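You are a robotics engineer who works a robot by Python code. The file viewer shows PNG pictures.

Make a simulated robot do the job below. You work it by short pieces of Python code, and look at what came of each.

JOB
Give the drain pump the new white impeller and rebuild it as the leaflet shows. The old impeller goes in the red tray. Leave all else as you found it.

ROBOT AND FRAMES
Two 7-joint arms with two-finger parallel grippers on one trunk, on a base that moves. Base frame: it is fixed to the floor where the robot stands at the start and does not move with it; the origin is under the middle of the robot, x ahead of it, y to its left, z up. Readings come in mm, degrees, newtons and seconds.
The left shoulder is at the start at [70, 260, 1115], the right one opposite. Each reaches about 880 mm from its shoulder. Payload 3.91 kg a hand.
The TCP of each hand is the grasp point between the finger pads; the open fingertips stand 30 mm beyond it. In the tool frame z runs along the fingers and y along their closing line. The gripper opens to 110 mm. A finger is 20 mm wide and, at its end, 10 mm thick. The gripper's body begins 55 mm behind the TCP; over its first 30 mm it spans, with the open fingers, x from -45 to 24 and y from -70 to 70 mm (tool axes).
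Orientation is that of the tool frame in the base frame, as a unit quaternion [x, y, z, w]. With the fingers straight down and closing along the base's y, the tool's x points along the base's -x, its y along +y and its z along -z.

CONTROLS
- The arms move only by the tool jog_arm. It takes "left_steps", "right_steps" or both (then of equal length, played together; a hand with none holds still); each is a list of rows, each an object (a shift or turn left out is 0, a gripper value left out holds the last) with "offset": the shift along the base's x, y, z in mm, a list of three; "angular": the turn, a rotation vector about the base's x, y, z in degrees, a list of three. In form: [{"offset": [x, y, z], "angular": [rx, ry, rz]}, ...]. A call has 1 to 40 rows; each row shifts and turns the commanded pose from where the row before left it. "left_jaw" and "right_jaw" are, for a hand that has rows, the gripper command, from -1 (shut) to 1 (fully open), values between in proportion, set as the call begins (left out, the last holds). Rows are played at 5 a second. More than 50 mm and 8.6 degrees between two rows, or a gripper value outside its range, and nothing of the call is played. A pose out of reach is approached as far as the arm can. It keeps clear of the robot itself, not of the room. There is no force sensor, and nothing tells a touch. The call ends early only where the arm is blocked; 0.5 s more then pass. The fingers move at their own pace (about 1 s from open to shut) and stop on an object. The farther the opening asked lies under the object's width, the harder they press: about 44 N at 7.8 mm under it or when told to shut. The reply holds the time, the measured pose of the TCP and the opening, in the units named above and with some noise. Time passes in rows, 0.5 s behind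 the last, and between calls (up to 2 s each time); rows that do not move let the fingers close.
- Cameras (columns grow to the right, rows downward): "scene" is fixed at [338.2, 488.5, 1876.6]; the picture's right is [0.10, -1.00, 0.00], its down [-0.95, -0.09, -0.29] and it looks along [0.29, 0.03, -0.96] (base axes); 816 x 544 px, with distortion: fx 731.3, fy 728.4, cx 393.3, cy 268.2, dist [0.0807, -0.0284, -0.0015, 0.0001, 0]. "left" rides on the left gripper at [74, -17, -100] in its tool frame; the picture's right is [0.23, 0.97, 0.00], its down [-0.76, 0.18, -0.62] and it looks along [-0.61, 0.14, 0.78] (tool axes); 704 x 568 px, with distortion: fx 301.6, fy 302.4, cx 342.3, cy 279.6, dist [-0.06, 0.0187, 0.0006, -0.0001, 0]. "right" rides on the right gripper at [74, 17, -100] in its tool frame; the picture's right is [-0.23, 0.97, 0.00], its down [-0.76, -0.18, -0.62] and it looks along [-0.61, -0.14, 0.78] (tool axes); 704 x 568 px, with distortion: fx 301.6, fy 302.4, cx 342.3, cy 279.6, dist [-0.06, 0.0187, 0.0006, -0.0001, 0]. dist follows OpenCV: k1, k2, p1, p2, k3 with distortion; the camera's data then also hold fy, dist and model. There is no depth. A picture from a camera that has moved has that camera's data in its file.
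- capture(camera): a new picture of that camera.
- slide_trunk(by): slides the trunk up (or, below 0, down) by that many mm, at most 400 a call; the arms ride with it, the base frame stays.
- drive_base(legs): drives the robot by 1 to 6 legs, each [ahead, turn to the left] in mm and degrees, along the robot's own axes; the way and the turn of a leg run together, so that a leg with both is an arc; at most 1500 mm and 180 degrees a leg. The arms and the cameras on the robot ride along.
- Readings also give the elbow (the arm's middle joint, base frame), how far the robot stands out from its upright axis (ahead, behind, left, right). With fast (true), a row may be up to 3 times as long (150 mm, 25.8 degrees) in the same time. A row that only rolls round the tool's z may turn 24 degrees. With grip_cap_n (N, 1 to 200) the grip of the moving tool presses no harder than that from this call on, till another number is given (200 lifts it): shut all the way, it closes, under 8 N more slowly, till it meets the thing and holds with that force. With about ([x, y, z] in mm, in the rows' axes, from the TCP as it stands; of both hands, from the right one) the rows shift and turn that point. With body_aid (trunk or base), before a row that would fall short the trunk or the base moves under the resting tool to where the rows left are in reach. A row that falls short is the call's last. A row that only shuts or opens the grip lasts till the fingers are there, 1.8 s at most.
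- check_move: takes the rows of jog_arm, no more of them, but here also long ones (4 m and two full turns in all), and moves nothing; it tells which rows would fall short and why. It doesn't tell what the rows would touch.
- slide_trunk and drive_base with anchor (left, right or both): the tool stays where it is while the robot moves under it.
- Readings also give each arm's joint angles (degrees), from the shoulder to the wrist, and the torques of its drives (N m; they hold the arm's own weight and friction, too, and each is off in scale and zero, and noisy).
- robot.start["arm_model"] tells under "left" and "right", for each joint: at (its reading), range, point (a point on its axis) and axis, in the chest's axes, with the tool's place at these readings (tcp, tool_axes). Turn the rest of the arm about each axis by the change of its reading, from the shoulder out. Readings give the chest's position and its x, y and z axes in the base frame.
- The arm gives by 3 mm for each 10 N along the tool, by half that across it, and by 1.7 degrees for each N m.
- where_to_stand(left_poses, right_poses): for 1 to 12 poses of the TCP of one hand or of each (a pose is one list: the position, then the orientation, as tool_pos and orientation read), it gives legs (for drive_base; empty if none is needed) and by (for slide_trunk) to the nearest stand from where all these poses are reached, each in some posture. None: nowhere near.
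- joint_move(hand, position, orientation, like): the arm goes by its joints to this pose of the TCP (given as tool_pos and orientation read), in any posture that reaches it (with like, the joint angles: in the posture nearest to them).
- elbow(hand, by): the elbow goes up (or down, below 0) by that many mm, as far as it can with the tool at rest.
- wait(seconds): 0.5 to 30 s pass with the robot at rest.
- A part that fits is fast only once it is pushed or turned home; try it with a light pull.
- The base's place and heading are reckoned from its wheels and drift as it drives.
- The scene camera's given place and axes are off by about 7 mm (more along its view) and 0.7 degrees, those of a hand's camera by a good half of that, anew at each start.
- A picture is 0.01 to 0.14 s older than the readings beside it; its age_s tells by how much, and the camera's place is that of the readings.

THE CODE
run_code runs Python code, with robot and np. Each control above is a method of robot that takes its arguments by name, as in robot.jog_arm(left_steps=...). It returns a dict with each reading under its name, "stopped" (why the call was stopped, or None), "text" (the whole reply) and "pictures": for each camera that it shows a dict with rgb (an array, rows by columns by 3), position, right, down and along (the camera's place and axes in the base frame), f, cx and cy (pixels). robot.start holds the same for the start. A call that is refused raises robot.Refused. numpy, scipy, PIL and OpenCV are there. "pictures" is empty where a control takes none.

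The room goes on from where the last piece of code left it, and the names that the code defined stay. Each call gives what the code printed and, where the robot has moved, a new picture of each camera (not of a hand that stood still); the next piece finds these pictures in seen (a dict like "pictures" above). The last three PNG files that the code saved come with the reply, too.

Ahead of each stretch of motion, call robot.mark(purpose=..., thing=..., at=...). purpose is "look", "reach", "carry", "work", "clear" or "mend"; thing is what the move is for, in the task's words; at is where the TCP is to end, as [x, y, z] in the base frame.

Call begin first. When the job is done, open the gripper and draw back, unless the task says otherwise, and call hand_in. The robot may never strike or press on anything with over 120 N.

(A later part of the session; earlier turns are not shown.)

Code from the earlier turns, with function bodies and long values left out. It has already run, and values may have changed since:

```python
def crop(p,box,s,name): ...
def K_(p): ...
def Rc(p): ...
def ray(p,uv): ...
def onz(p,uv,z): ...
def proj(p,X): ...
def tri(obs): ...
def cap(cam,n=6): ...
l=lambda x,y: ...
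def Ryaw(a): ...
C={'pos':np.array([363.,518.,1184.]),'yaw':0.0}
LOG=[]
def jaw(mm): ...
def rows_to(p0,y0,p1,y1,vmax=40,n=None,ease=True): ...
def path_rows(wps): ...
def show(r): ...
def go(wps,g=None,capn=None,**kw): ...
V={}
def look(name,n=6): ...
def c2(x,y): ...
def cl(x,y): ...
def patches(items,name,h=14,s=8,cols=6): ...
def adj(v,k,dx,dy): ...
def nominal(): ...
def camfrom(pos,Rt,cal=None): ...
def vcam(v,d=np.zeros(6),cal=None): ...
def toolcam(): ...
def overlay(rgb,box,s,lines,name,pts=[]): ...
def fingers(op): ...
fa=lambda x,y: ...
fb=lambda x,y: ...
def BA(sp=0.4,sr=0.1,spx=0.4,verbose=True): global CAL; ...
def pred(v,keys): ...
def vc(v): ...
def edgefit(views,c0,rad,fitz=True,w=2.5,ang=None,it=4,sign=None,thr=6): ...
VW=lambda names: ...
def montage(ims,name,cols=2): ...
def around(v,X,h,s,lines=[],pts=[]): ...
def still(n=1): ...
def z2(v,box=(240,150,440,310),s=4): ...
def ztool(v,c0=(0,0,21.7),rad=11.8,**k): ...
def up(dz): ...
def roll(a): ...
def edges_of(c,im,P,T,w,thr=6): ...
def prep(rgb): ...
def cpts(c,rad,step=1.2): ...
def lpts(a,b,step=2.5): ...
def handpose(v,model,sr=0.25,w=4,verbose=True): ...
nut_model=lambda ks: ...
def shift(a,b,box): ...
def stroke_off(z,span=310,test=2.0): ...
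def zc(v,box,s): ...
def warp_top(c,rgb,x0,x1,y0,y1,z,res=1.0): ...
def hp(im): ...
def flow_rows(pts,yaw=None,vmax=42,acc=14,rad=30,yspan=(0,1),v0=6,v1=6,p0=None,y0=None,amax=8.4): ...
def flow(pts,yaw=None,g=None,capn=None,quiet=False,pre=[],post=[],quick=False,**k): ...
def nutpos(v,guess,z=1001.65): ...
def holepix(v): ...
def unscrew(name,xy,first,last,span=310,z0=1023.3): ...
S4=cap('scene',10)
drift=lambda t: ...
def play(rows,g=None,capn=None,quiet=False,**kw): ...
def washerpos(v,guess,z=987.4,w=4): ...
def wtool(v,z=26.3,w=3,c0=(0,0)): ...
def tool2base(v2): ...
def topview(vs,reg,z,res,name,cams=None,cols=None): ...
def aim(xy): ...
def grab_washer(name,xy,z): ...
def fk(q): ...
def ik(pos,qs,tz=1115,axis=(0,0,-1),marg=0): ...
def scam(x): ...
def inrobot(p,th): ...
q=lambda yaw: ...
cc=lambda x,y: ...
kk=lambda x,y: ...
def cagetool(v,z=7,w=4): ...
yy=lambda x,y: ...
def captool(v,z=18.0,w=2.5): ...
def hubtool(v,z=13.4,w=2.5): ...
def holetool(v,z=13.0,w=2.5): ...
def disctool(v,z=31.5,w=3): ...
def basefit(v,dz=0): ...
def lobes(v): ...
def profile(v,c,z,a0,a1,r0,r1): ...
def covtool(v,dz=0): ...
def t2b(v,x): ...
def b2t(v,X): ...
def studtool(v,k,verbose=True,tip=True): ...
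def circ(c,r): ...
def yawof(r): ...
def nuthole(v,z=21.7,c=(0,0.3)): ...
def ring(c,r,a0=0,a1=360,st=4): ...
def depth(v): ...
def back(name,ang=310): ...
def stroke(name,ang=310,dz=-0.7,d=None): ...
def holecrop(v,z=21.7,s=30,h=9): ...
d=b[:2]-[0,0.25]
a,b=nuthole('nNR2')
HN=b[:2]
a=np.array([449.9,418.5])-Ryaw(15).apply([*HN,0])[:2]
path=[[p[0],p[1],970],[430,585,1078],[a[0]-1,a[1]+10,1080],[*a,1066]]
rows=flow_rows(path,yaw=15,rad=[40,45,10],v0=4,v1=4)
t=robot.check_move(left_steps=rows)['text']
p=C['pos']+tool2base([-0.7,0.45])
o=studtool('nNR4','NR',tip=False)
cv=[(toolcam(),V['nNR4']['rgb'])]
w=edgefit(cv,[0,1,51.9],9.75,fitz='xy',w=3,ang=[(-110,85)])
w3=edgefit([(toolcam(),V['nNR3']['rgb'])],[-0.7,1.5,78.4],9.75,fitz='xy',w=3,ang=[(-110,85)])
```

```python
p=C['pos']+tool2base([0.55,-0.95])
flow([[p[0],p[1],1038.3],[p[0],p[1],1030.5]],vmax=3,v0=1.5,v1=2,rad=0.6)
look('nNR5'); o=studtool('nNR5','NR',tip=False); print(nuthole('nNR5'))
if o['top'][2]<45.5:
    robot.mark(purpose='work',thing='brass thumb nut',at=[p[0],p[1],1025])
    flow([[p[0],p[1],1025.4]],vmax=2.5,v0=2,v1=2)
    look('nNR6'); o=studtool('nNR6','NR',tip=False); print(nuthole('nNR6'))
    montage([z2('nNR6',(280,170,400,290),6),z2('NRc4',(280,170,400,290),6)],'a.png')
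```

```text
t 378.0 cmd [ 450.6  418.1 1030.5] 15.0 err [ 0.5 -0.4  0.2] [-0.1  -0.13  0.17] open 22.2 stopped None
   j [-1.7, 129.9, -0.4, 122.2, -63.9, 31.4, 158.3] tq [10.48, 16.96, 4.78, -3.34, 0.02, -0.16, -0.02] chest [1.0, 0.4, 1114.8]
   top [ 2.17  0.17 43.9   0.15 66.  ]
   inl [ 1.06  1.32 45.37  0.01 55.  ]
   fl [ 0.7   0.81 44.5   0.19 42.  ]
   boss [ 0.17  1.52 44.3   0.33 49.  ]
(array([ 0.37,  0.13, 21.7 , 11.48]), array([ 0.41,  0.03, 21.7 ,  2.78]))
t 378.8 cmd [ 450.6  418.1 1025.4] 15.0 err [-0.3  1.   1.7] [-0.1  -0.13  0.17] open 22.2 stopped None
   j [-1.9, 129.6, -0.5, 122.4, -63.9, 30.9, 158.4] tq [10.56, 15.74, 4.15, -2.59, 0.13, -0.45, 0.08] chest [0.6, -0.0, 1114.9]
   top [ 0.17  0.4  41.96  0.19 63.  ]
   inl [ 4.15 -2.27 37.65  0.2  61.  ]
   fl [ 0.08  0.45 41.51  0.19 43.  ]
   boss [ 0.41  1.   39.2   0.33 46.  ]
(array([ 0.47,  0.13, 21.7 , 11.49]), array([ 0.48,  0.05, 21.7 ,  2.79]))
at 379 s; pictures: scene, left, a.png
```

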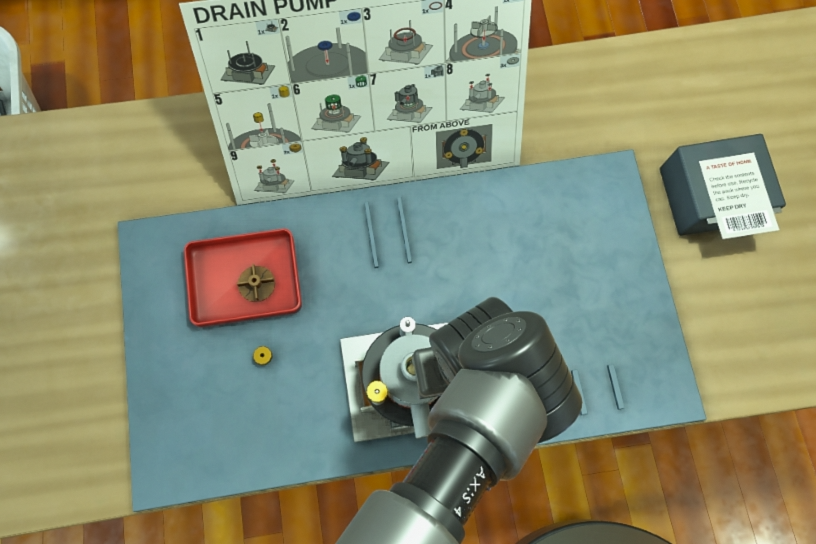

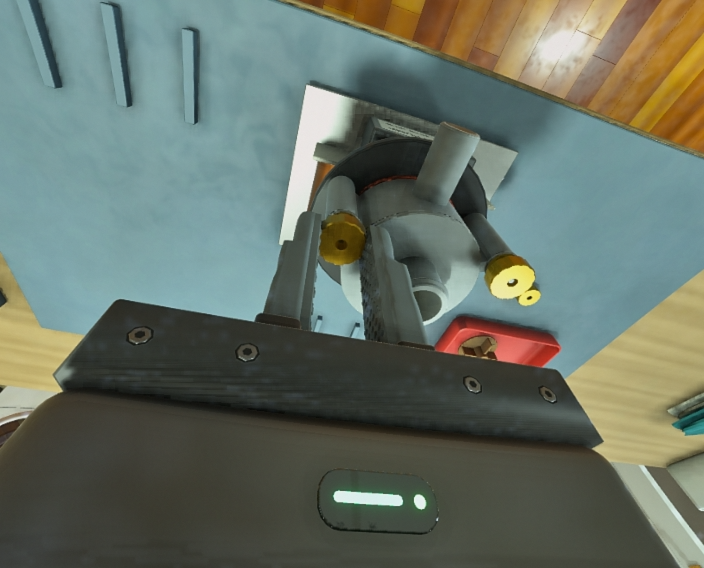

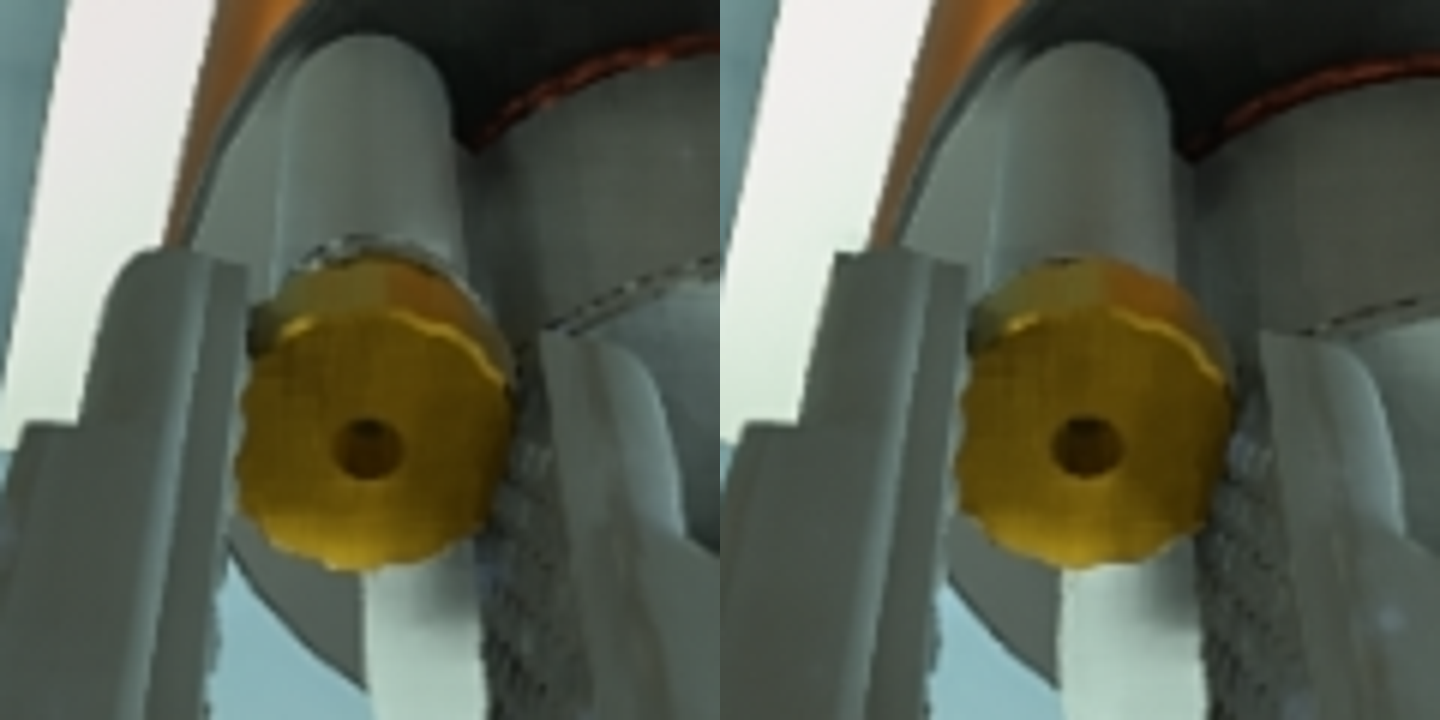

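```python
play(roll(-310),quiet=True); look('sNR1c',4); r=LOG[-1][2]; print(depth('sNR1c'),nuthole('sNR1c')[1],r['left_joint torques'],r['left_joint angles'][6],r['left_tool_pos'])
h=back('sNR2o'); stroke('sNR2c')
montage([holecrop(v,s=20) for v in ['nNR6','sNR1c','sNR2o','sNR2c']],'a.png',4)
```

```text
[40.54 41.99] [ 0.47  0.05 21.7   2.8 ] [10.05, 15.13, 4.41, -2.92, 0.88, 0.1, -0.06] -150.4 [450.2, 419.0, 1028.0]
sNR2o open: depth [39.86 36.04] hole [0.62 0.4 ] op 33.1
sNR2c cmd [ 450.6  418.1 1024.7] -295 depth [40.76 40.52] hole [0.12 0.16] op 22.1 tq [12.02, 16.62, 4.39, -4.13, 0.45, -0.89, -0.01] j7 -151.0 yawerr -0.2
at 390 s; pictures: scene, left, a.png
```

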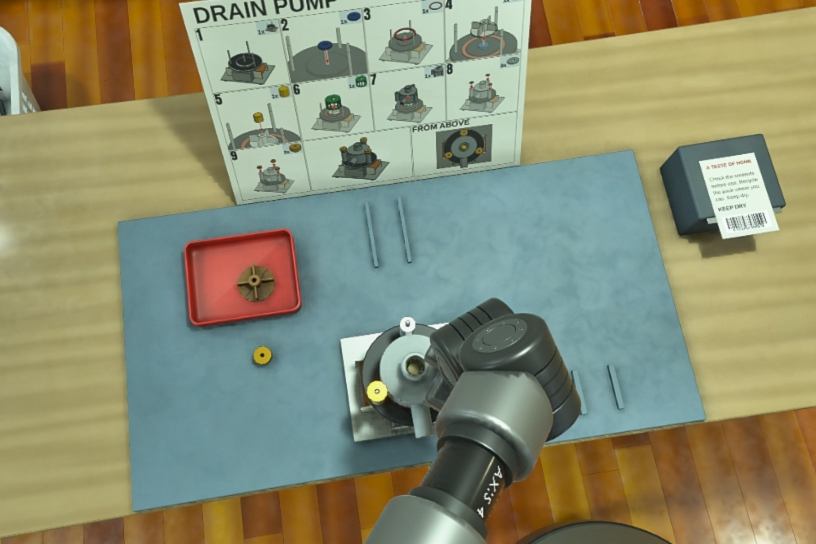

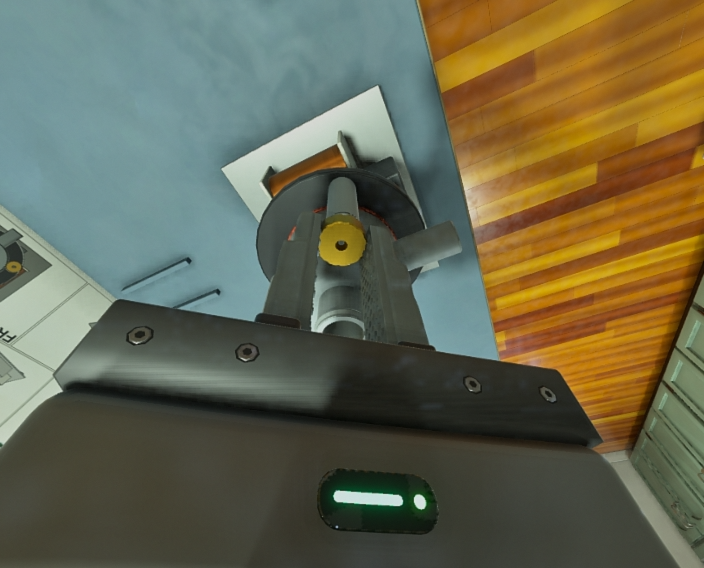

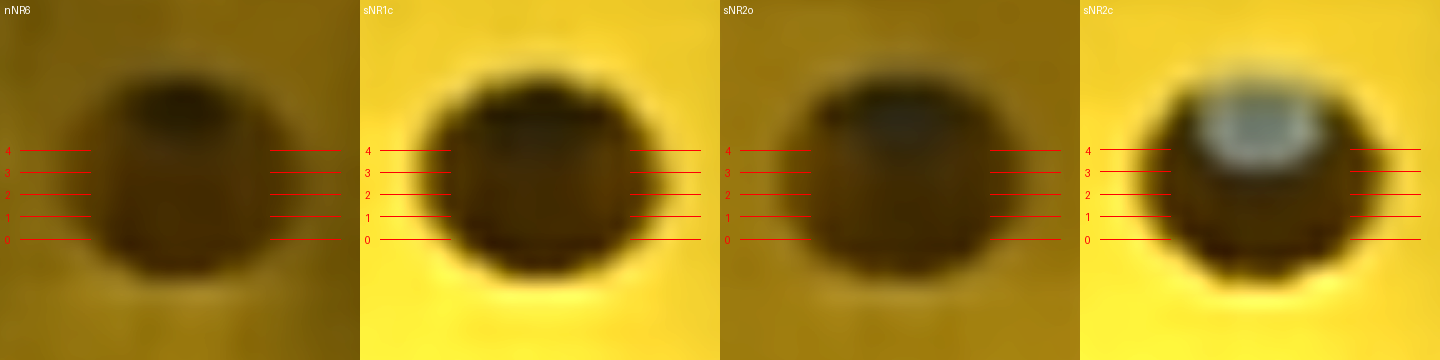

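```python
for i in (3,4):
    h=back(f'sNR{i}o'); stroke(f'sNR{i}c')
montage([holecrop(v,s=20) for v in ['sNR3o','sNR3c','sNR4o','sNR4c']],'a.png',4)
```

```text
sNR3o open: depth [38.39 33.59] hole [-0.05  0.1 ] op 33.1
sNR3c cmd [ 450.6  418.1 1024. ] -295 depth [43.06 39.81] hole [0.57 0.21] op 21.9 tq [10.16, 15.99, 4.85, -3.23, 0.75, 0.18, -0.06] j7 -150.8 yawerr -0.2
sNR4o open: depth [38.22 34.48] hole [0.54 0.16] op 33.3
sNR4c cmd [ 450.6  418.1 1023.3] -295 depth [32.25 39.27] hole [-0.53  0.3 ] op 22.1 tq [11.19, 16.82, 4.64, -4.18, 0.25, -0.99, -0.18] j7 -150.5 yawerr 0.1
at 405 s; pictures: scene, a.png
```

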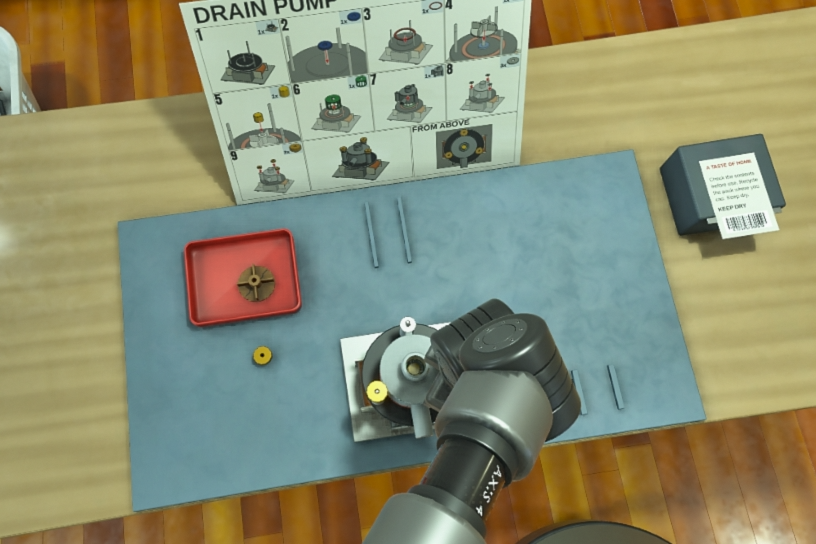

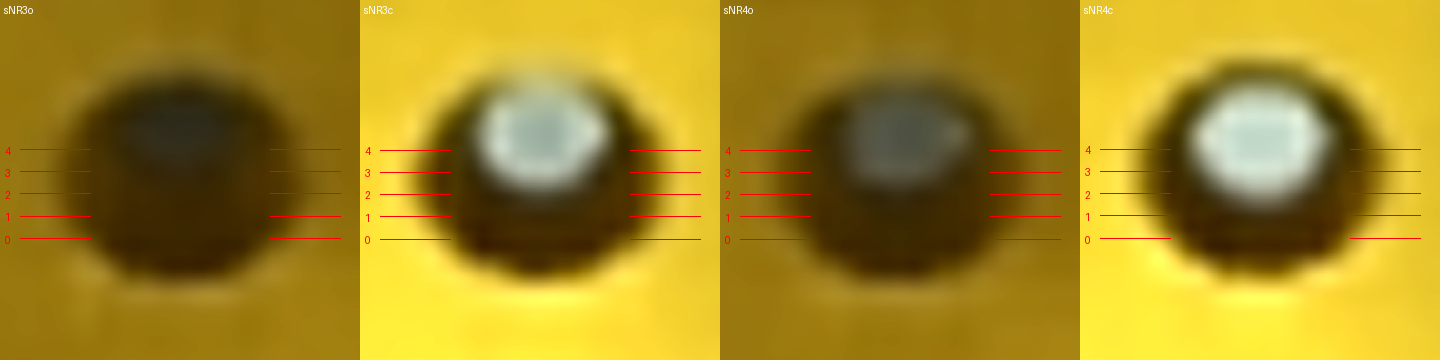

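```python
robot.mark(purpose='clear',thing='brass thumb nut',at=[450.6,418.1,1050])
play(still(1),g=34,quiet=True)
a=np.array([475.3,674.3])-Ryaw(22).apply([0,0.25,0])[:2]; p=C['pos'].copy()
rows=flow_rows([[p[0],p[1],1068],[470,630,1062],[*a,985],[*a,921]],yaw=22,rad=[16,50,25],v0=6,yspan=(0.1,0.95),amax=20)
print(len(rows)); t=robot.check_move(left_steps=rows)['text']; print(t[:300]); assert 'every row' in t
robot.mark(purpose='reach',thing='brass thumb nut',at=[*a,903])
play(rows,fast=True)
look('nF0'); a,b=nuthole('nF0',39.5); print(a,b)
d=b[:2]-[0,0.25]; assert np.abs(d).max()<3
p=C['pos']+tool2base(d*0.6)
flow([[p[0],p[1],903.0]],vmax=10,v1=3,quiet=True)
look('nF1'); a,b=nuthole('nF1'); print(a,b)
d=b[:2]-[0,0.25]; assert np.abs(d).max()<2
if abs(d[0])>0.9: play([{'offset':tool2base(d*0.5).tolist()}]+still(1),g=0,capn=200)
else: play(still(1),g=0,capn=200)
look('nF2'); a,b=nuthole('nF2'); print(a,b); HN=b[:2]
assert 21<LOG[-1][2]['left_opening']<24
robot.mark(purpose='carry',thing='brass thumb nut',at=[512.8,483,1026])
a=np.array([512.9,483.0])-Ryaw(25).apply([*HN,0])[:2]; p=C['pos'].copy()
path=[[p[0],p[1],970],[500,570,1076],[a[0]-1.5,a[1]+10,1079],[*a,1066]]
rows=flow_rows(path,yaw=25,rad=[40,45,10],v0=4,v1=4); t=robot.check_move(left_steps=rows)['text']; print(t[:300]); assert 'every row' in t
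play(rows)
look('nF3'); print(nuthole('nF3'))
o=studtool('nF3','F'); w=wtool('nF3',z=78.4,c0=o['top'][:2]); print(w)
overlay(V['nF3']['rgb'],(290,150,400,280),8,[circ(w[0],9.8),circ(w[0][:3]-[0,0,11.6],1.6)],'a.png')
```

```text
19
every row is in reach
t 409.8 cmd [475.4 674.1 921. ] 22.0 err [0.8 1.1 0.8] [-0.05 -0.36  0.15] open 33.9 stopped None
   j [-10.2, 111.4, -16.4, 73.2, -69.3, 27.9, 112.3] tq [11.24, 26.93, 4.7, -2.55, 0.09, -0.04, -0.07] chest [-0.1, 0.1, 1113.9]
[ 0.9   0.7  39.5  12.05] [ 0.47  0.78 39.5   2.85]
[ 0.1   0.95 21.7  11.94] [-0.3   0.95 21.7   2.84]
t 411.7 cmd [475.  674.3 903. ] 22.0 err [ 0.8  0.6 -0.4] [ 0.07 -0.34  0.01] open 22.1 stopped None
   j [-10.9, 109.6, -16.2, 73.5, -68.1, 26.1, 112.7] tq [11.26, 26.85, 4.72, -2.52, -0.02, -0.14, -0.01] chest [0.0, 0.2, 1114.0]
[-0.    0.03 21.7  12.08] [-0.41  0.27 21.7   2.85]
every row is in reach
t 414.1 cmd [ 512.6  482.6 1066. ] 25.0 err [-1.4  1.1  0.7] [-0.17 -0.27  0.07] open 22.1 stopped None
   j [-9.9, 131.8, 0.1, 98.5, -69.8, 38.6, 147.6] tq [13.89, 18.46, 4.55, -3.93, 0.12, -0.24, -0.08] chest [0.3, 0.4, 1115.4]
(array([-0.47,  0.43, 21.7 , 11.62]), array([-0.45,  0.27, 21.7 ,  2.86]))
   top [-0.27  0.84 79.36  0.21 88.  ]
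   inl [-0.27  0.56 79.17  0.1  94.  ]
   fl [-1.2   0.97 79.85  0.13 64.  ]
   boss [-1.41  1.78 79.8   0.35 61.  ]
   tip [-1.85  1.37 66.8   0.17 72.  ]
(array([-0.99,  0.44, 78.4 ,  9.84]), np.float64(0.11006204335724801), 85)
at 414 s; pictures: scene, left, a.png
```

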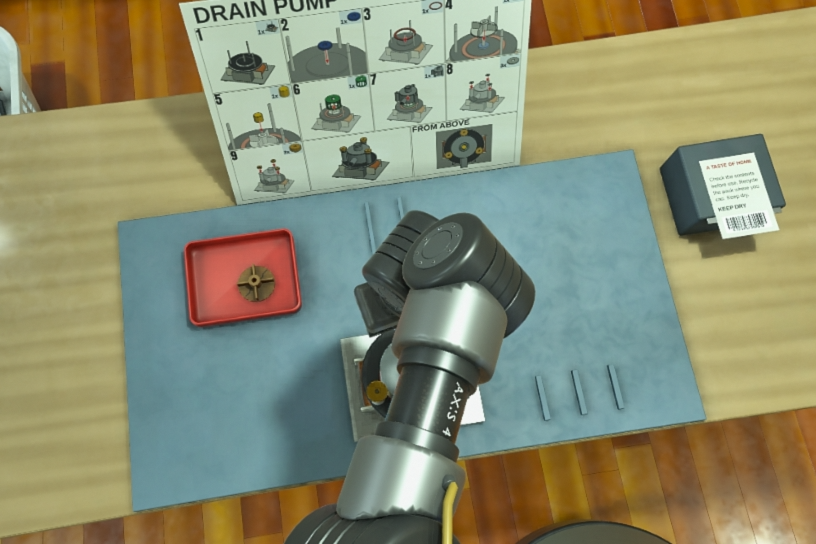

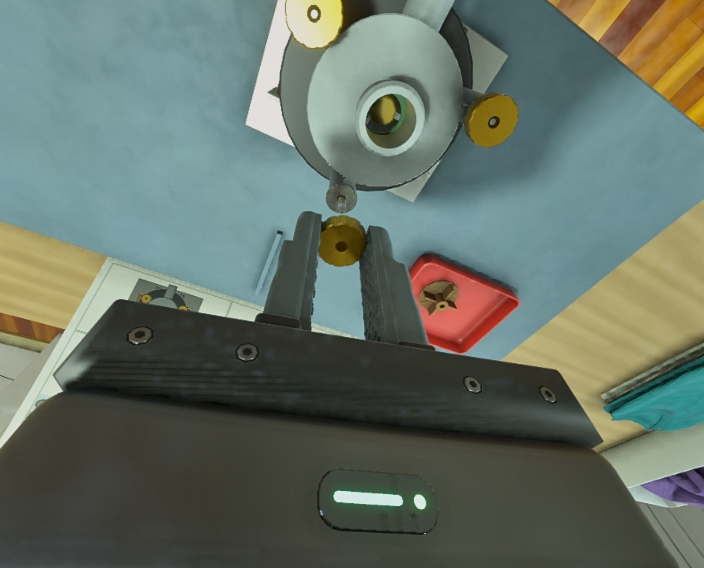

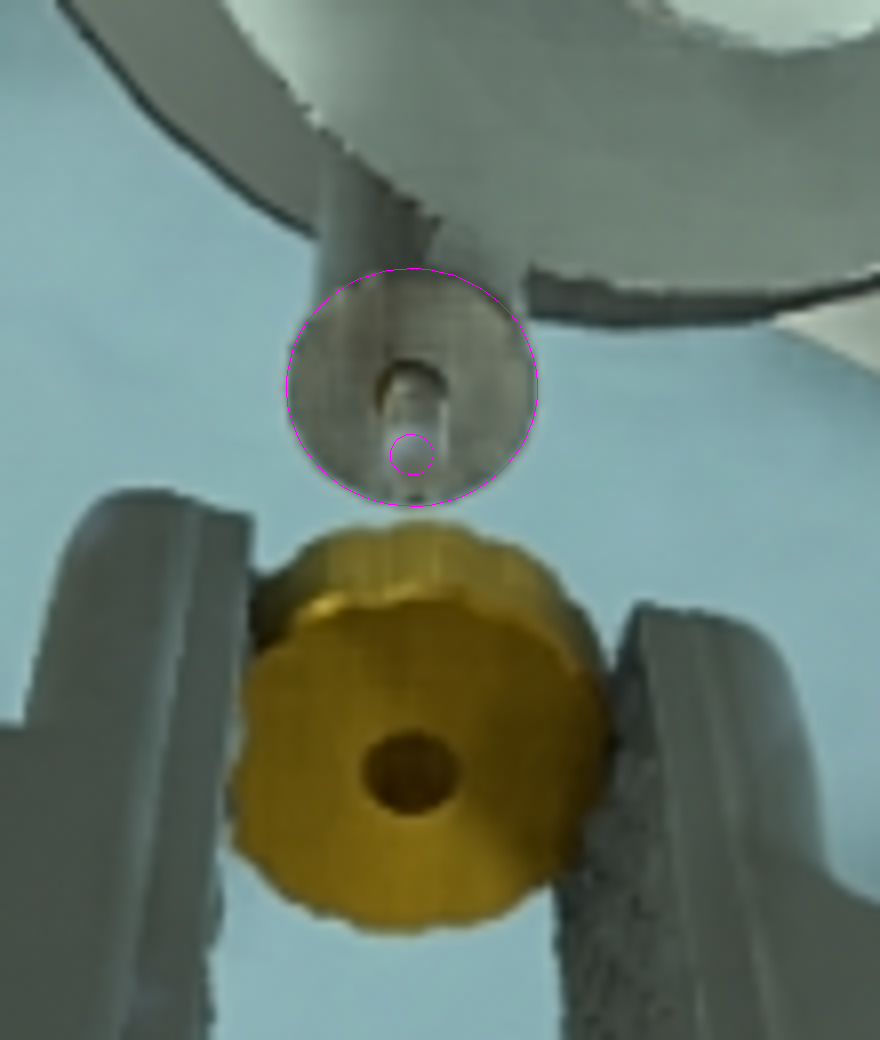

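```python
p=C['pos']+tool2base([-0.4,0.3])
flow([[p[0],p[1],1039]],vmax=10,v0=4,v1=3)
look('nF4'); o=studtool('nF4','F',tip=False); cv=[(toolcam(),V['nF4']['rgb'])]
w=edgefit(cv,[-0.5,0.3,51.4],9.8,fitz='xy',w=3,ang=[(-110,85)]); print(w)
m=(o['top'][:2]+o['inl'][:2])/2+[-0.9,0.05]; d=m-[-0.45,0.27]; print('stud',m,'d',d, 'by flange',o['fl'][:2]+[0,-0.2])
overlay(V['nF4']['rgb'],(290,160,400,290),8,[circ(w[0],9.75)],'a.png')
if np.linalg.norm(d)<2 and np.abs(w[0][:2]+[-0.2,0.3]-m).max()<0.8:
    p=C['pos']+tool2base(d*0.8)
    flow([[p[0],p[1],1038],[p[0],p[1],1030.5]],vmax=3,v0=1.5,v1=2,rad=0.6)
    look('nF5'); o=studtool('nF5','F',tip=False); print(nuthole('nF5'))
    if o['top'][2]<45.3:
        robot.mark(purpose='work',thing='brass thumb nut',at=[p[0],p[1],1025])
        flow([[p[0],p[1],1025.4]],vmax=2.5,v0=2,v1=2)
        look('nF6'); o=studtool('nF6','F',tip=False); print(nuthole('nF6'))
        montage([z2('nF6',(280,170,400,290),6),z2('Fc4',(280,170,400,290),6)],'a.png')
```

```text
t 415.3 cmd [ 512.8  483.  1039. ] 25.0 err [ 0.2 -0.3 -0.5] [-0.17 -0.27  0.07] open 22.1 stopped None
   j [-11.2, 129.2, 0.3, 100.5, -68.2, 35.1, 149.6] tq [14.17, 18.65, 5.31, -3.25, 0.12, -0.26, 0.02] chest [0.3, 0.3, 1115.4]
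   top [ 0.54  1.39 52.99  0.4  79.  ]
   inl [ 0.58  0.92 52.4   0.09 94.  ]
   fl [-0.41  1.44 52.9   0.18 50.  ]
   boss [ 0.82  1.55 52.8   0.32 62.  ]
(array([ 0.31,  0.79, 51.4 ,  9.8 ]), np.float64(0.21090159936251082), 48)
stud [-0.34  1.21] d [0.11 0.94] by flange [-0.41  1.24]
t 416.2 cmd [ 512.4  483.6 1030.5] 25.0 err [-0.3  0.3  0.4] [-0.04 -0.36  0.07] open 22.1 stopped None
   j [-11.3, 128.3, 0.1, 101.2, -67.8, 33.7, 150.1] tq [14.75, 18.35, 4.81, -2.71, -0.07, 0.21, -0.01] chest [0.2, 0.2, 1115.4]
   top [ 0.45  0.51 44.74  0.3  78.  ]
   inl [ 0.33  0.09 44.31  0.09 94.  ]
   fl [-0.34  0.57 44.55  0.16 42.  ]
   boss [ 0.73 -0.82 44.3   0.31 42.  ]
(array([-0.46,  0.49, 21.7 , 11.62]), array([-0.42,  0.25, 21.7 ,  2.87]))
t 417.1 cmd [ 512.4  483.6 1025.4] 25.0 err [ 1.3 -0.6  1. ] [ 0.1  -0.45 -0.04] open 22.1 stopped None
   j [-11.7, 127.9, 0.1, 101.4, -67.5, 33.2, 150.3] tq [13.92, 18.03, 3.98, -2.3, -0.32, 0.45, -0.08] chest [0.4, 0.1, 1115.4]
   top [ 1.11  0.36 40.03  0.28 77.  ]
   inl [ 1.04 -0.07 39.53  0.08 94.  ]
   fl [ 0.32  0.39 39.8   0.13 43.  ]
   boss [ 0.36 -0.08 39.2   0.19 41.  ]
(array([-0.36,  0.5 , 21.7 , 11.69]), array([-0.36,  0.22, 21.7 ,  2.87]))
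at 417 s; pictures: scene, left, a.png
```

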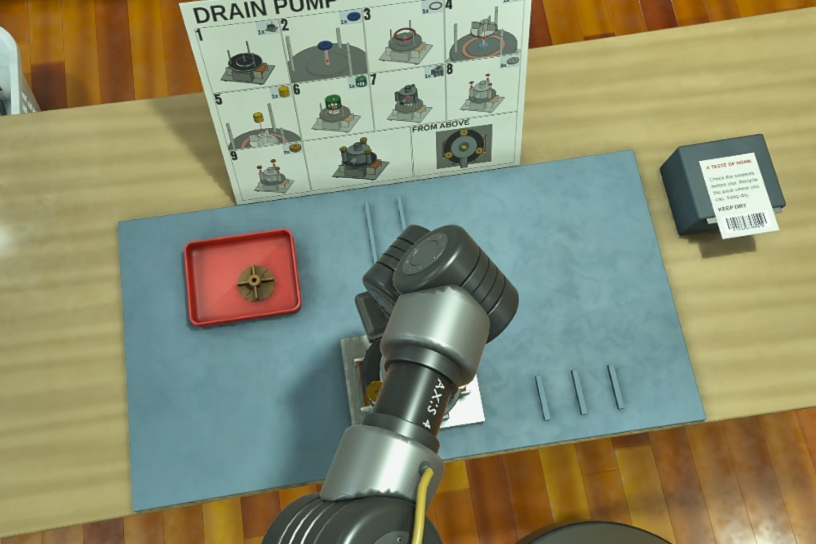

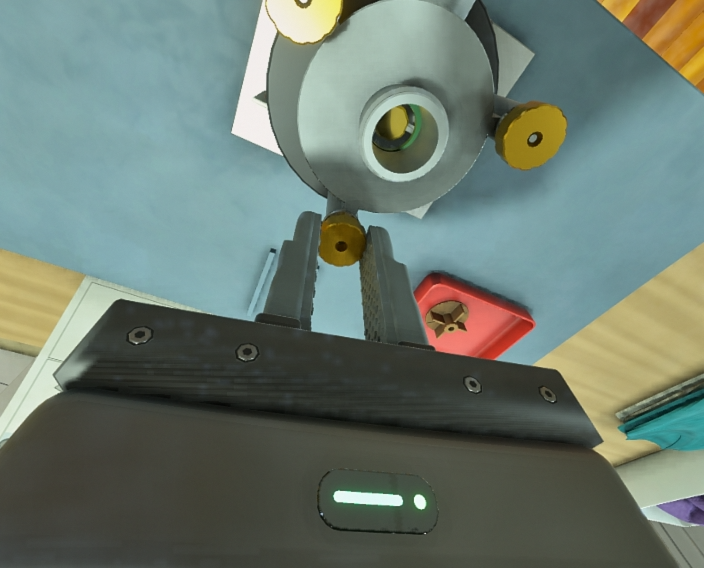

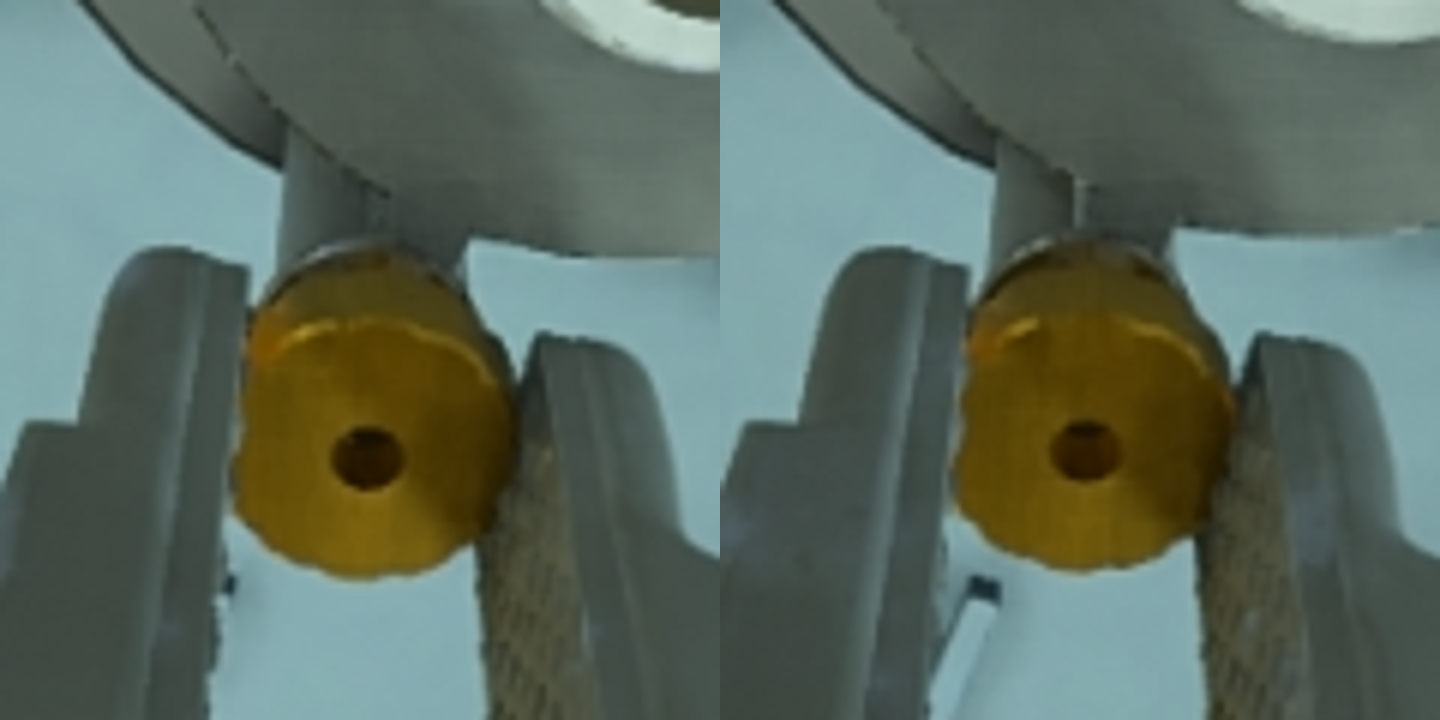

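```python
play(up(-1.3)+roll(-310),quiet=True); look('sF1c',4); r=LOG[-1][2]; print(depth('sF1c'),nuthole('sF1c')[1],r['left_joint torques'],r['left_joint angles'][6],r['left_tool_pos'])
h=back('sF2o'); stroke('sF2c',dz=-0.6)
montage([holecrop(v,s=20) for v in ['nF6','sF1c','sF2o','sF2c']],'a.png',4)
```

```text
[39.25 38.98] [-0.37  0.22 21.7   2.86] [12.56, 16.64, 2.66, -2.51, -0.55, 0.3, -0.03] -153.8 [513.5, 484.5, 1025.6]
sF2o open: depth [38.02 37.62] hole [-1.57  0.44] op 33.2
sF2c cmd [ 512.4  483.6 1023.5] -285 depth [37.68 37.47] hole [-1.24  0.32] op 22.2 tq [13.45, 17.48, 2.58, -2.96, -0.63, 0.2, -0.1] j7 -153.5 yawerr -0.1
at 428 s; pictures: scene, left, a.png
```

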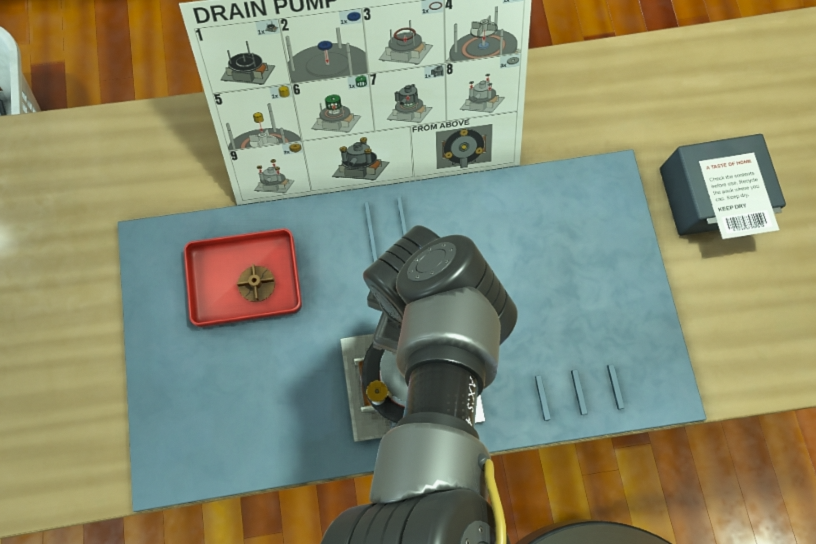

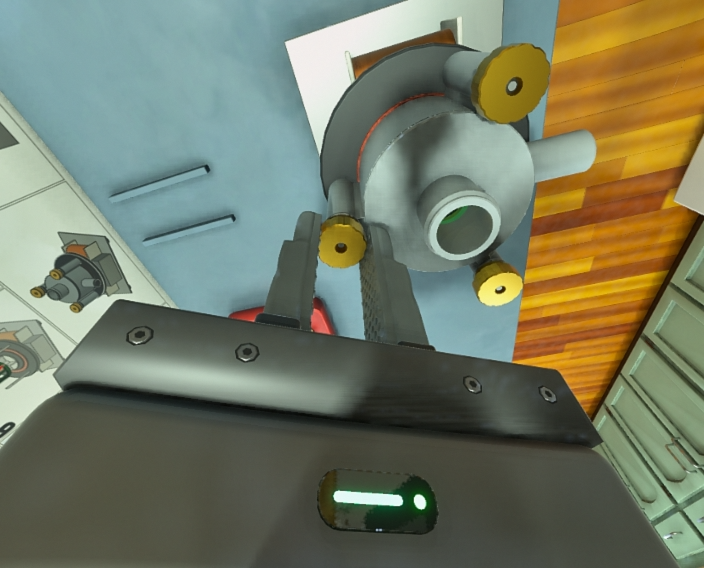

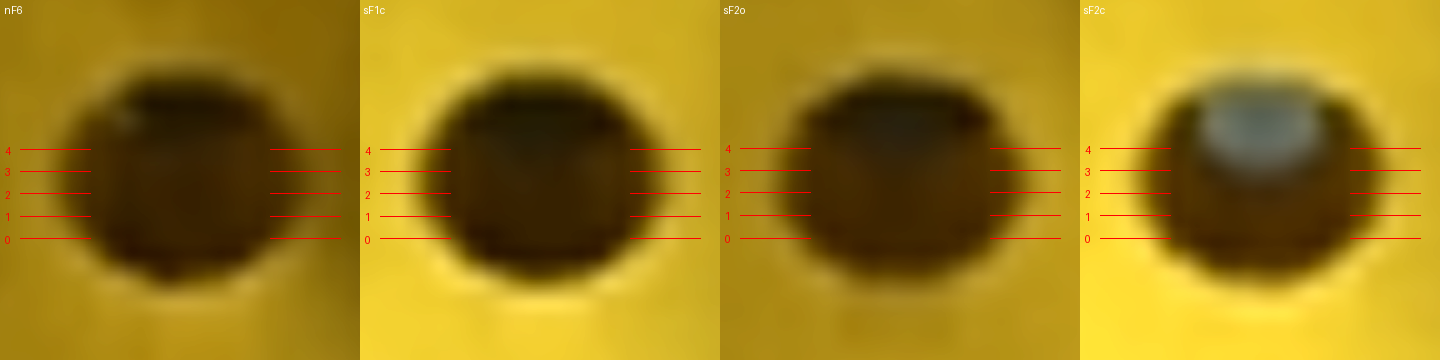

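```python
for i in (3,4):
    h=back(f'sF{i}o'); stroke(f'sF{i}c',dz=-0.6)
montage([holecrop(v,s=20) for v in ['sF3o','sF3c','sF4o','sF4c','Fo0']],'a.png',5)
```

```text
sF3o open: depth [37.71 37.5 ] hole [-1.38  0.38] op 33.4
sF3c cmd [ 512.4  483.6 1022.9] -285 depth [36.35 36.36] hole [-1.81  0.44] op 22.1 tq [15.16, 18.43, 3.56, -3.43, -0.65, -0.07, -0.1] j7 -153.9 yawerr 0.1
sF4o open: depth [36.64 36.14] hole [-2.16 -0.02] op 33.1
sF4c cmd [ 512.4  483.6 1022.3] -285 depth [36.5  36.58] hole [-1.7   0.34] op 22.2 tq [14.64, 17.28, 2.29, -3.4, -0.93, -0.27, -0.09] j7 -153.6 yawerr -0.1
at 443 s; pictures: scene, a.png
```

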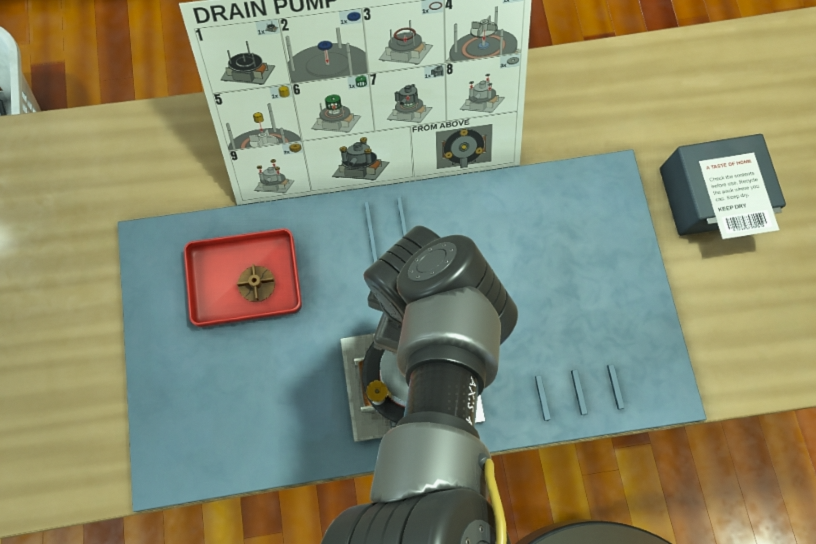

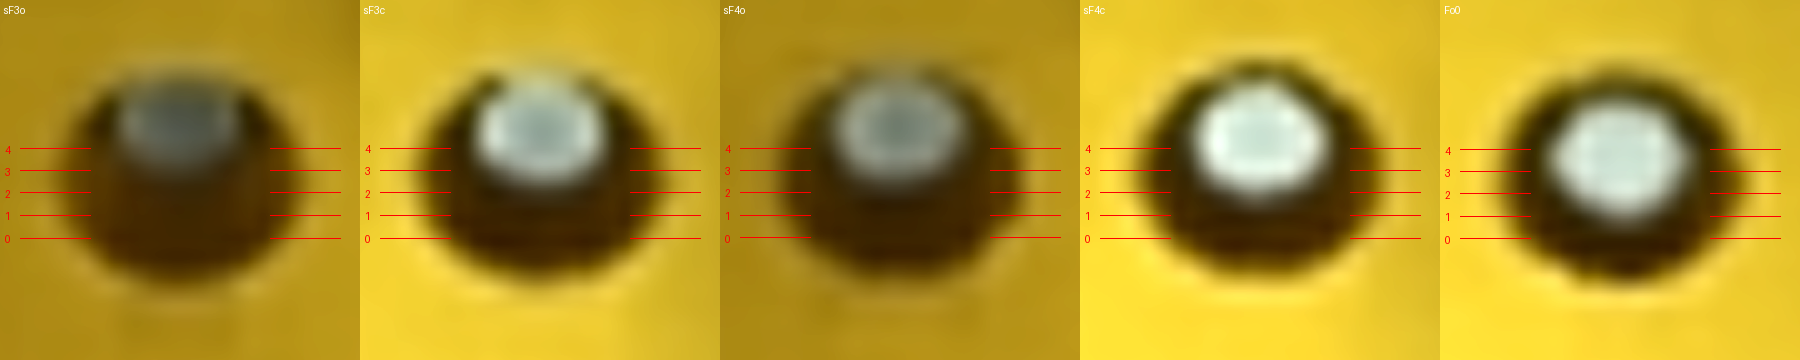

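```python
def nutphase(v,z=21.0):
    a,b=nuthole(v,z); A=np.radians(np.arange(0,360,2.)); rs=np.arange(10.3,13.3,0.05)
    im=V[v]['rgb'].astype(float); yel=im[...,0]+im[...,1]-2*im[...,2]
    from scipy.ndimage import map_coordinates
    out=[];an=[]
    for t in A:
        if not (np.radians(125)<t<np.radians(225)): continue
        P=b[:3]+np.c_[rs*np.cos(t),rs*np.sin(t),0*rs]; u=proj(toolcam(),P); val=map_coordinates(yel,[u[:,1],u[:,0]],order=3)
        out.append(rs[np.argmin(np.gradient(val))]); an.append(t)
    an=np.array(an); out=np.array(out); out=out-np.polyval(np.polyfit(an,out,2),an)
    c=(out*np.exp(-12j*an)).mean(); return round(np.degrees(np.angle(c))/12,1),round(abs(c)*2,2)
def platepose():
    s=cap('scene',4); return s
def rep(name):
    look(name,4); r=LOG[-1][2]
    print(name,'yaw',round(C['yaw']),'t7',r['left_joint torques'][6],'yawerr',round((yawof(r)-C['yaw']+180)%360-180,2),'op',r['left_opening'],'phase',nutphase(name),'hole',nuthole(name)[1][:2],'tq',r['left_joint torques'])
    return r['left_joint torques'][6]
h=back('sF5o')
robot.mark(purpose='work',thing='brass thumb nut',at=C['pos'].tolist())
play(still(1)+roll(-166),g=0,capn=200,quiet=True); t=rep('tF0'); names=['tF0']
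for i in range(1,7):
    if abs(t)>0.25: break
    play(roll(-23.5),quiet=True); t=rep(f'tF{i}'); names.append(f'tF{i}')
montage([holecrop(v,s=15) for v in names],'a.png',7)
```

```text
sF5o open: depth [36.37 35.9 ] hole [-2.23  0.26] op 33.3
tF0 yaw -141 t7 -0.16 yawerr 0.01 op 22.3 phase (np.float64(5.7), np.float64(0.14)) hole [-2.18  0.42] tq [15.36, 18.79, 4.12, -2.75, 0.06, 0.55, -0.16]
tF1 yaw -164 t7 -0.23 yawerr 0.13 op 22.3 phase (np.float64(6.3), np.float64(0.15)) hole [-2.4   0.73] tq [15.46, 18.71, 3.51, -2.59, -0.81, 0.38, -0.23]
tF2 yaw -188 t7 -0.27 yawerr 0.2 op 22.3 phase (np.float64(6.7), np.float64(0.12)) hole [-2.46  0.55] tq [14.78, 18.74, 3.48, -3.59, -0.51, 0.13, -0.27]
at 450 s; pictures: scene, left, a.png
```

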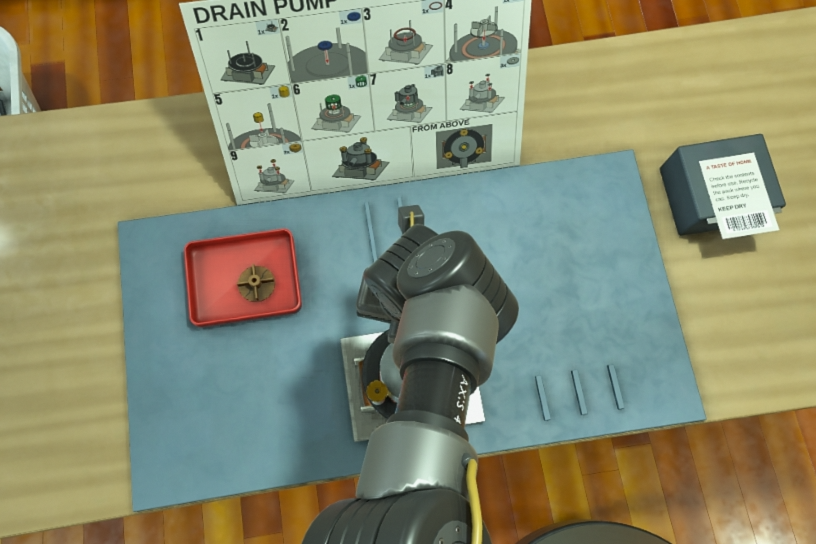

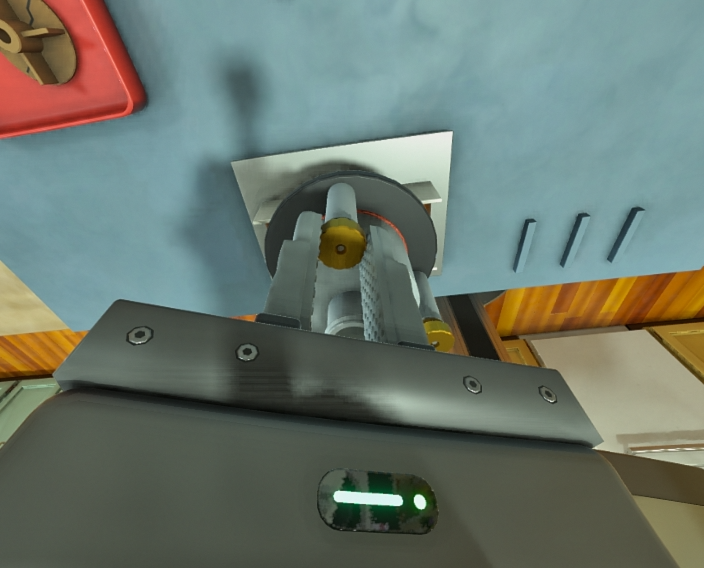

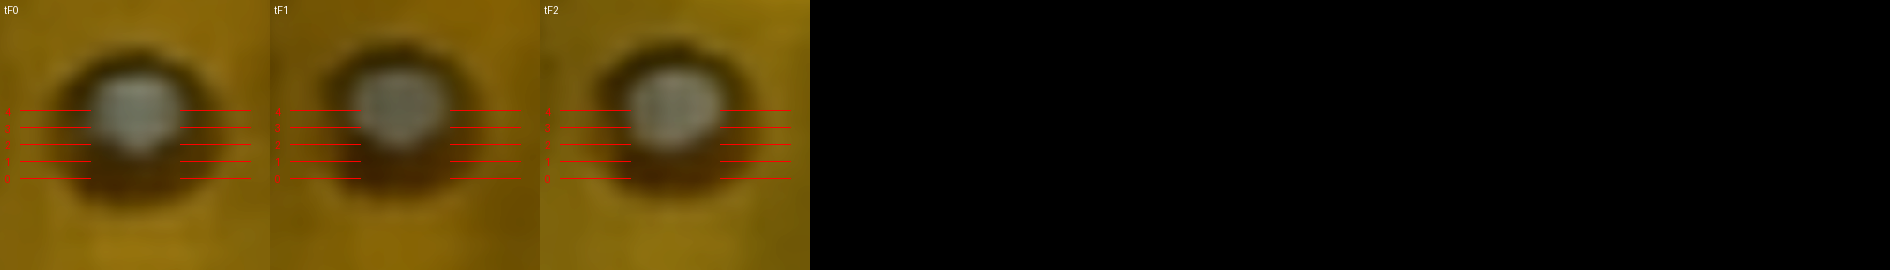

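```python
from scipy.ndimage import map_coordinates,gaussian_filter
def tipdepth(v,z=21.0,show=False):
    cv=[(toolcam(),V[v]['rgb'])]
    a=edgefit(cv,[-0.5,0.3,z],11.7,fitz=False,w=4)[0]
    g=np.arange(-5,5.01,0.1); X,Y=np.meshgrid(g,g,indexing='ij'); P=np.c_[X.ravel()+a[0],Y.ravel()+a[1],np.full(X.size,z)]
    u=proj(toolcam(),P); im=V[v]['rgb'].astype(float)
    I=np.stack([map_coordinates(im[...,c],[u[:,1],u[:,0]],order=3).reshape(X.shape) for c in range(3)],-1)
    B=I[...,2]; R=np.hypot(X,Y)
    bt=np.percentile(B[R<3],97); b0=np.median(B[(R>3.5)&(R<4.5)]); b0=max(b0,np.percentile(B[R<3],10))
    w=np.clip((B-(b0+0.35*(bt-b0)))/(0.3*(bt-b0)),0,1)*(R<3.4)
    tx,ty=(w*X).sum()/w.sum(),(w*Y).sum()/w.sum()
    # hole: where the yellow is gone
    Yl=I[...,0]-I[...,2]; y1=np.median(Yl[(R>3.8)&(R<4.8)]); h=np.clip((0.75*y1-Yl)/(0.25*y1),0,1)*(R<4)
    hx,hy=(h*X).sum()/h.sum(),(h*Y).sum()/h.sum()
    k=np.array([0.974,-0.224])/0.627
    return round((np.array([tx-hx,ty-hy])@k),2),round(np.array([tx,ty])@k,2),np.round([hx,hy,np.sqrt(h.sum()*.01/np.pi),np.sqrt(w.sum()*.01/np.pi)],2)
for v in ['G1','G2','G3','NRo0','NRc0','Fo0','Fc0','sNL3c','sNL4c','sNR3c','sNR4c','sF3c','sF4c','sF5o','tF0','tF1','tF2']:
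    print(v,tipdepth(v))
s=cap('scene',6); TS={'a':s}
print(shift(S4['rgb'] if isinstance(S4,dict) else S4,s['rgb'],(335,420,360,450)))
```

```text
G1 (np.float64(0.84), np.float64(0.4), array([-0.47, -0.81,  2.61,  1.42]))
G2 (np.float64(0.94), np.float64(0.98), array([-0.15, -0.75,  2.66,  1.51]))
G3 (np.float64(1.27), np.float64(1.66), array([ 0.2 , -0.25,  2.65,  1.36]))
NRo0 (np.float64(0.8), np.float64(1.06), array([ 0.17, -0.01,  2.75,  1.4 ]))
NRc0 (np.float64(0.68), np.float64(1.22), array([ 0.26, -0.37,  2.31,  1.29]))
Fo0 (np.float64(0.78), np.float64(0.42), array([-0.2 ,  0.15,  2.75,  1.4 ]))
Fc0 (np.float64(1.16), np.float64(1.15), array([-0.11, -0.46,  2.6 ,  1.38]))
sNL3c (np.float64(1.75), np.float64(1.42), array([-0.18,  0.14,  2.73,  1.42]))
sNL4c (np.float64(1.11), np.float64(0.73), array([-0.23,  0.05,  2.73,  1.41]))
sNR3c (np.float64(1.72), np.float64(2.04), array([ 0.18, -0.12,  2.75,  1.37]))
sNR4c (np.float64(1.16), np.float64(1.45), array([0.19, 0.01, 2.74, 1.4 ]))
sF3c (np.float64(1.93), np.float64(1.71), array([-0.04,  0.42,  2.79,  1.4 ]))
sF4c (np.float64(1.24), np.float64(0.95), array([-0.09,  0.41,  2.77,  1.4 ]))
sF5o (np.float64(1.19), np.float64(0.71), array([-0.29,  0.1 ,  2.69,  1.41]))
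tF0 (np.float64(0.69), np.float64(1.22), array([ 0.34, -0.02,  2.34,  1.32]))
tF1 (np.float64(0.5), np.float64(1.02), array([ 0.31, -0.12,  2.19,  1.42]))
tF2 (np.float64(0.27), np.float64(0.21), array([-0.09, -0.26,  2.15,  1.4 ]))
(array([-1.02, -0.9 ]), 0.676)
at 450 s; pictures: none, as the robot has not moved
```

```python
def plate():
    s=cap('scene',4); return s,shift(TS['a']['rgb'],s['rgb'],(336,425,362,448))[0],shift(TS['a']['rgb'],s['rgb'],(334,330,356,352))[0]
for i in range(3,6):
    play(roll(-16),quiet=True); t=rep(f'tF{i}'); s,a,b=plate(); print('   plate shift px',a,b)
    if abs(t)>0.42 or np.abs(a).max()>0.8: break
```

```text
tF3 yaw -204 t7 -0.24 yawerr 0.23 op 22.3 phase (np.float64(6.8), np.float64(0.14)) hole [-2.    0.39] tq [14.31, 18.58, 3.2, -3.43, -1.0, 0.39, -0.24]
   plate shift px [-0.   -0.01] [0.   0.09]
tF4 yaw -220 t7 -0.28 yawerr 0.38 op 22.3 phase (np.float64(6.3), np.float64(0.14)) hole [-2.01  0.4 ] tq [16.21, 18.95, 3.27, -3.76, -0.41, -0.18, -0.28]
   plate shift px [-0.01  0.03] [-1.08  0.52]
tF5 yaw -236 t7 -0.29 yawerr 0.21 op 22.3 phase (np.float64(6.0), np.float64(0.15)) hole [-2.    0.39] tq [16.21, 18.26, 3.67, -3.53, -0.45, -0.16, -0.29]
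   plate shift px [-0.02  0.13] [-0.82  0.56]
at 452 s; pictures: scene, left
```

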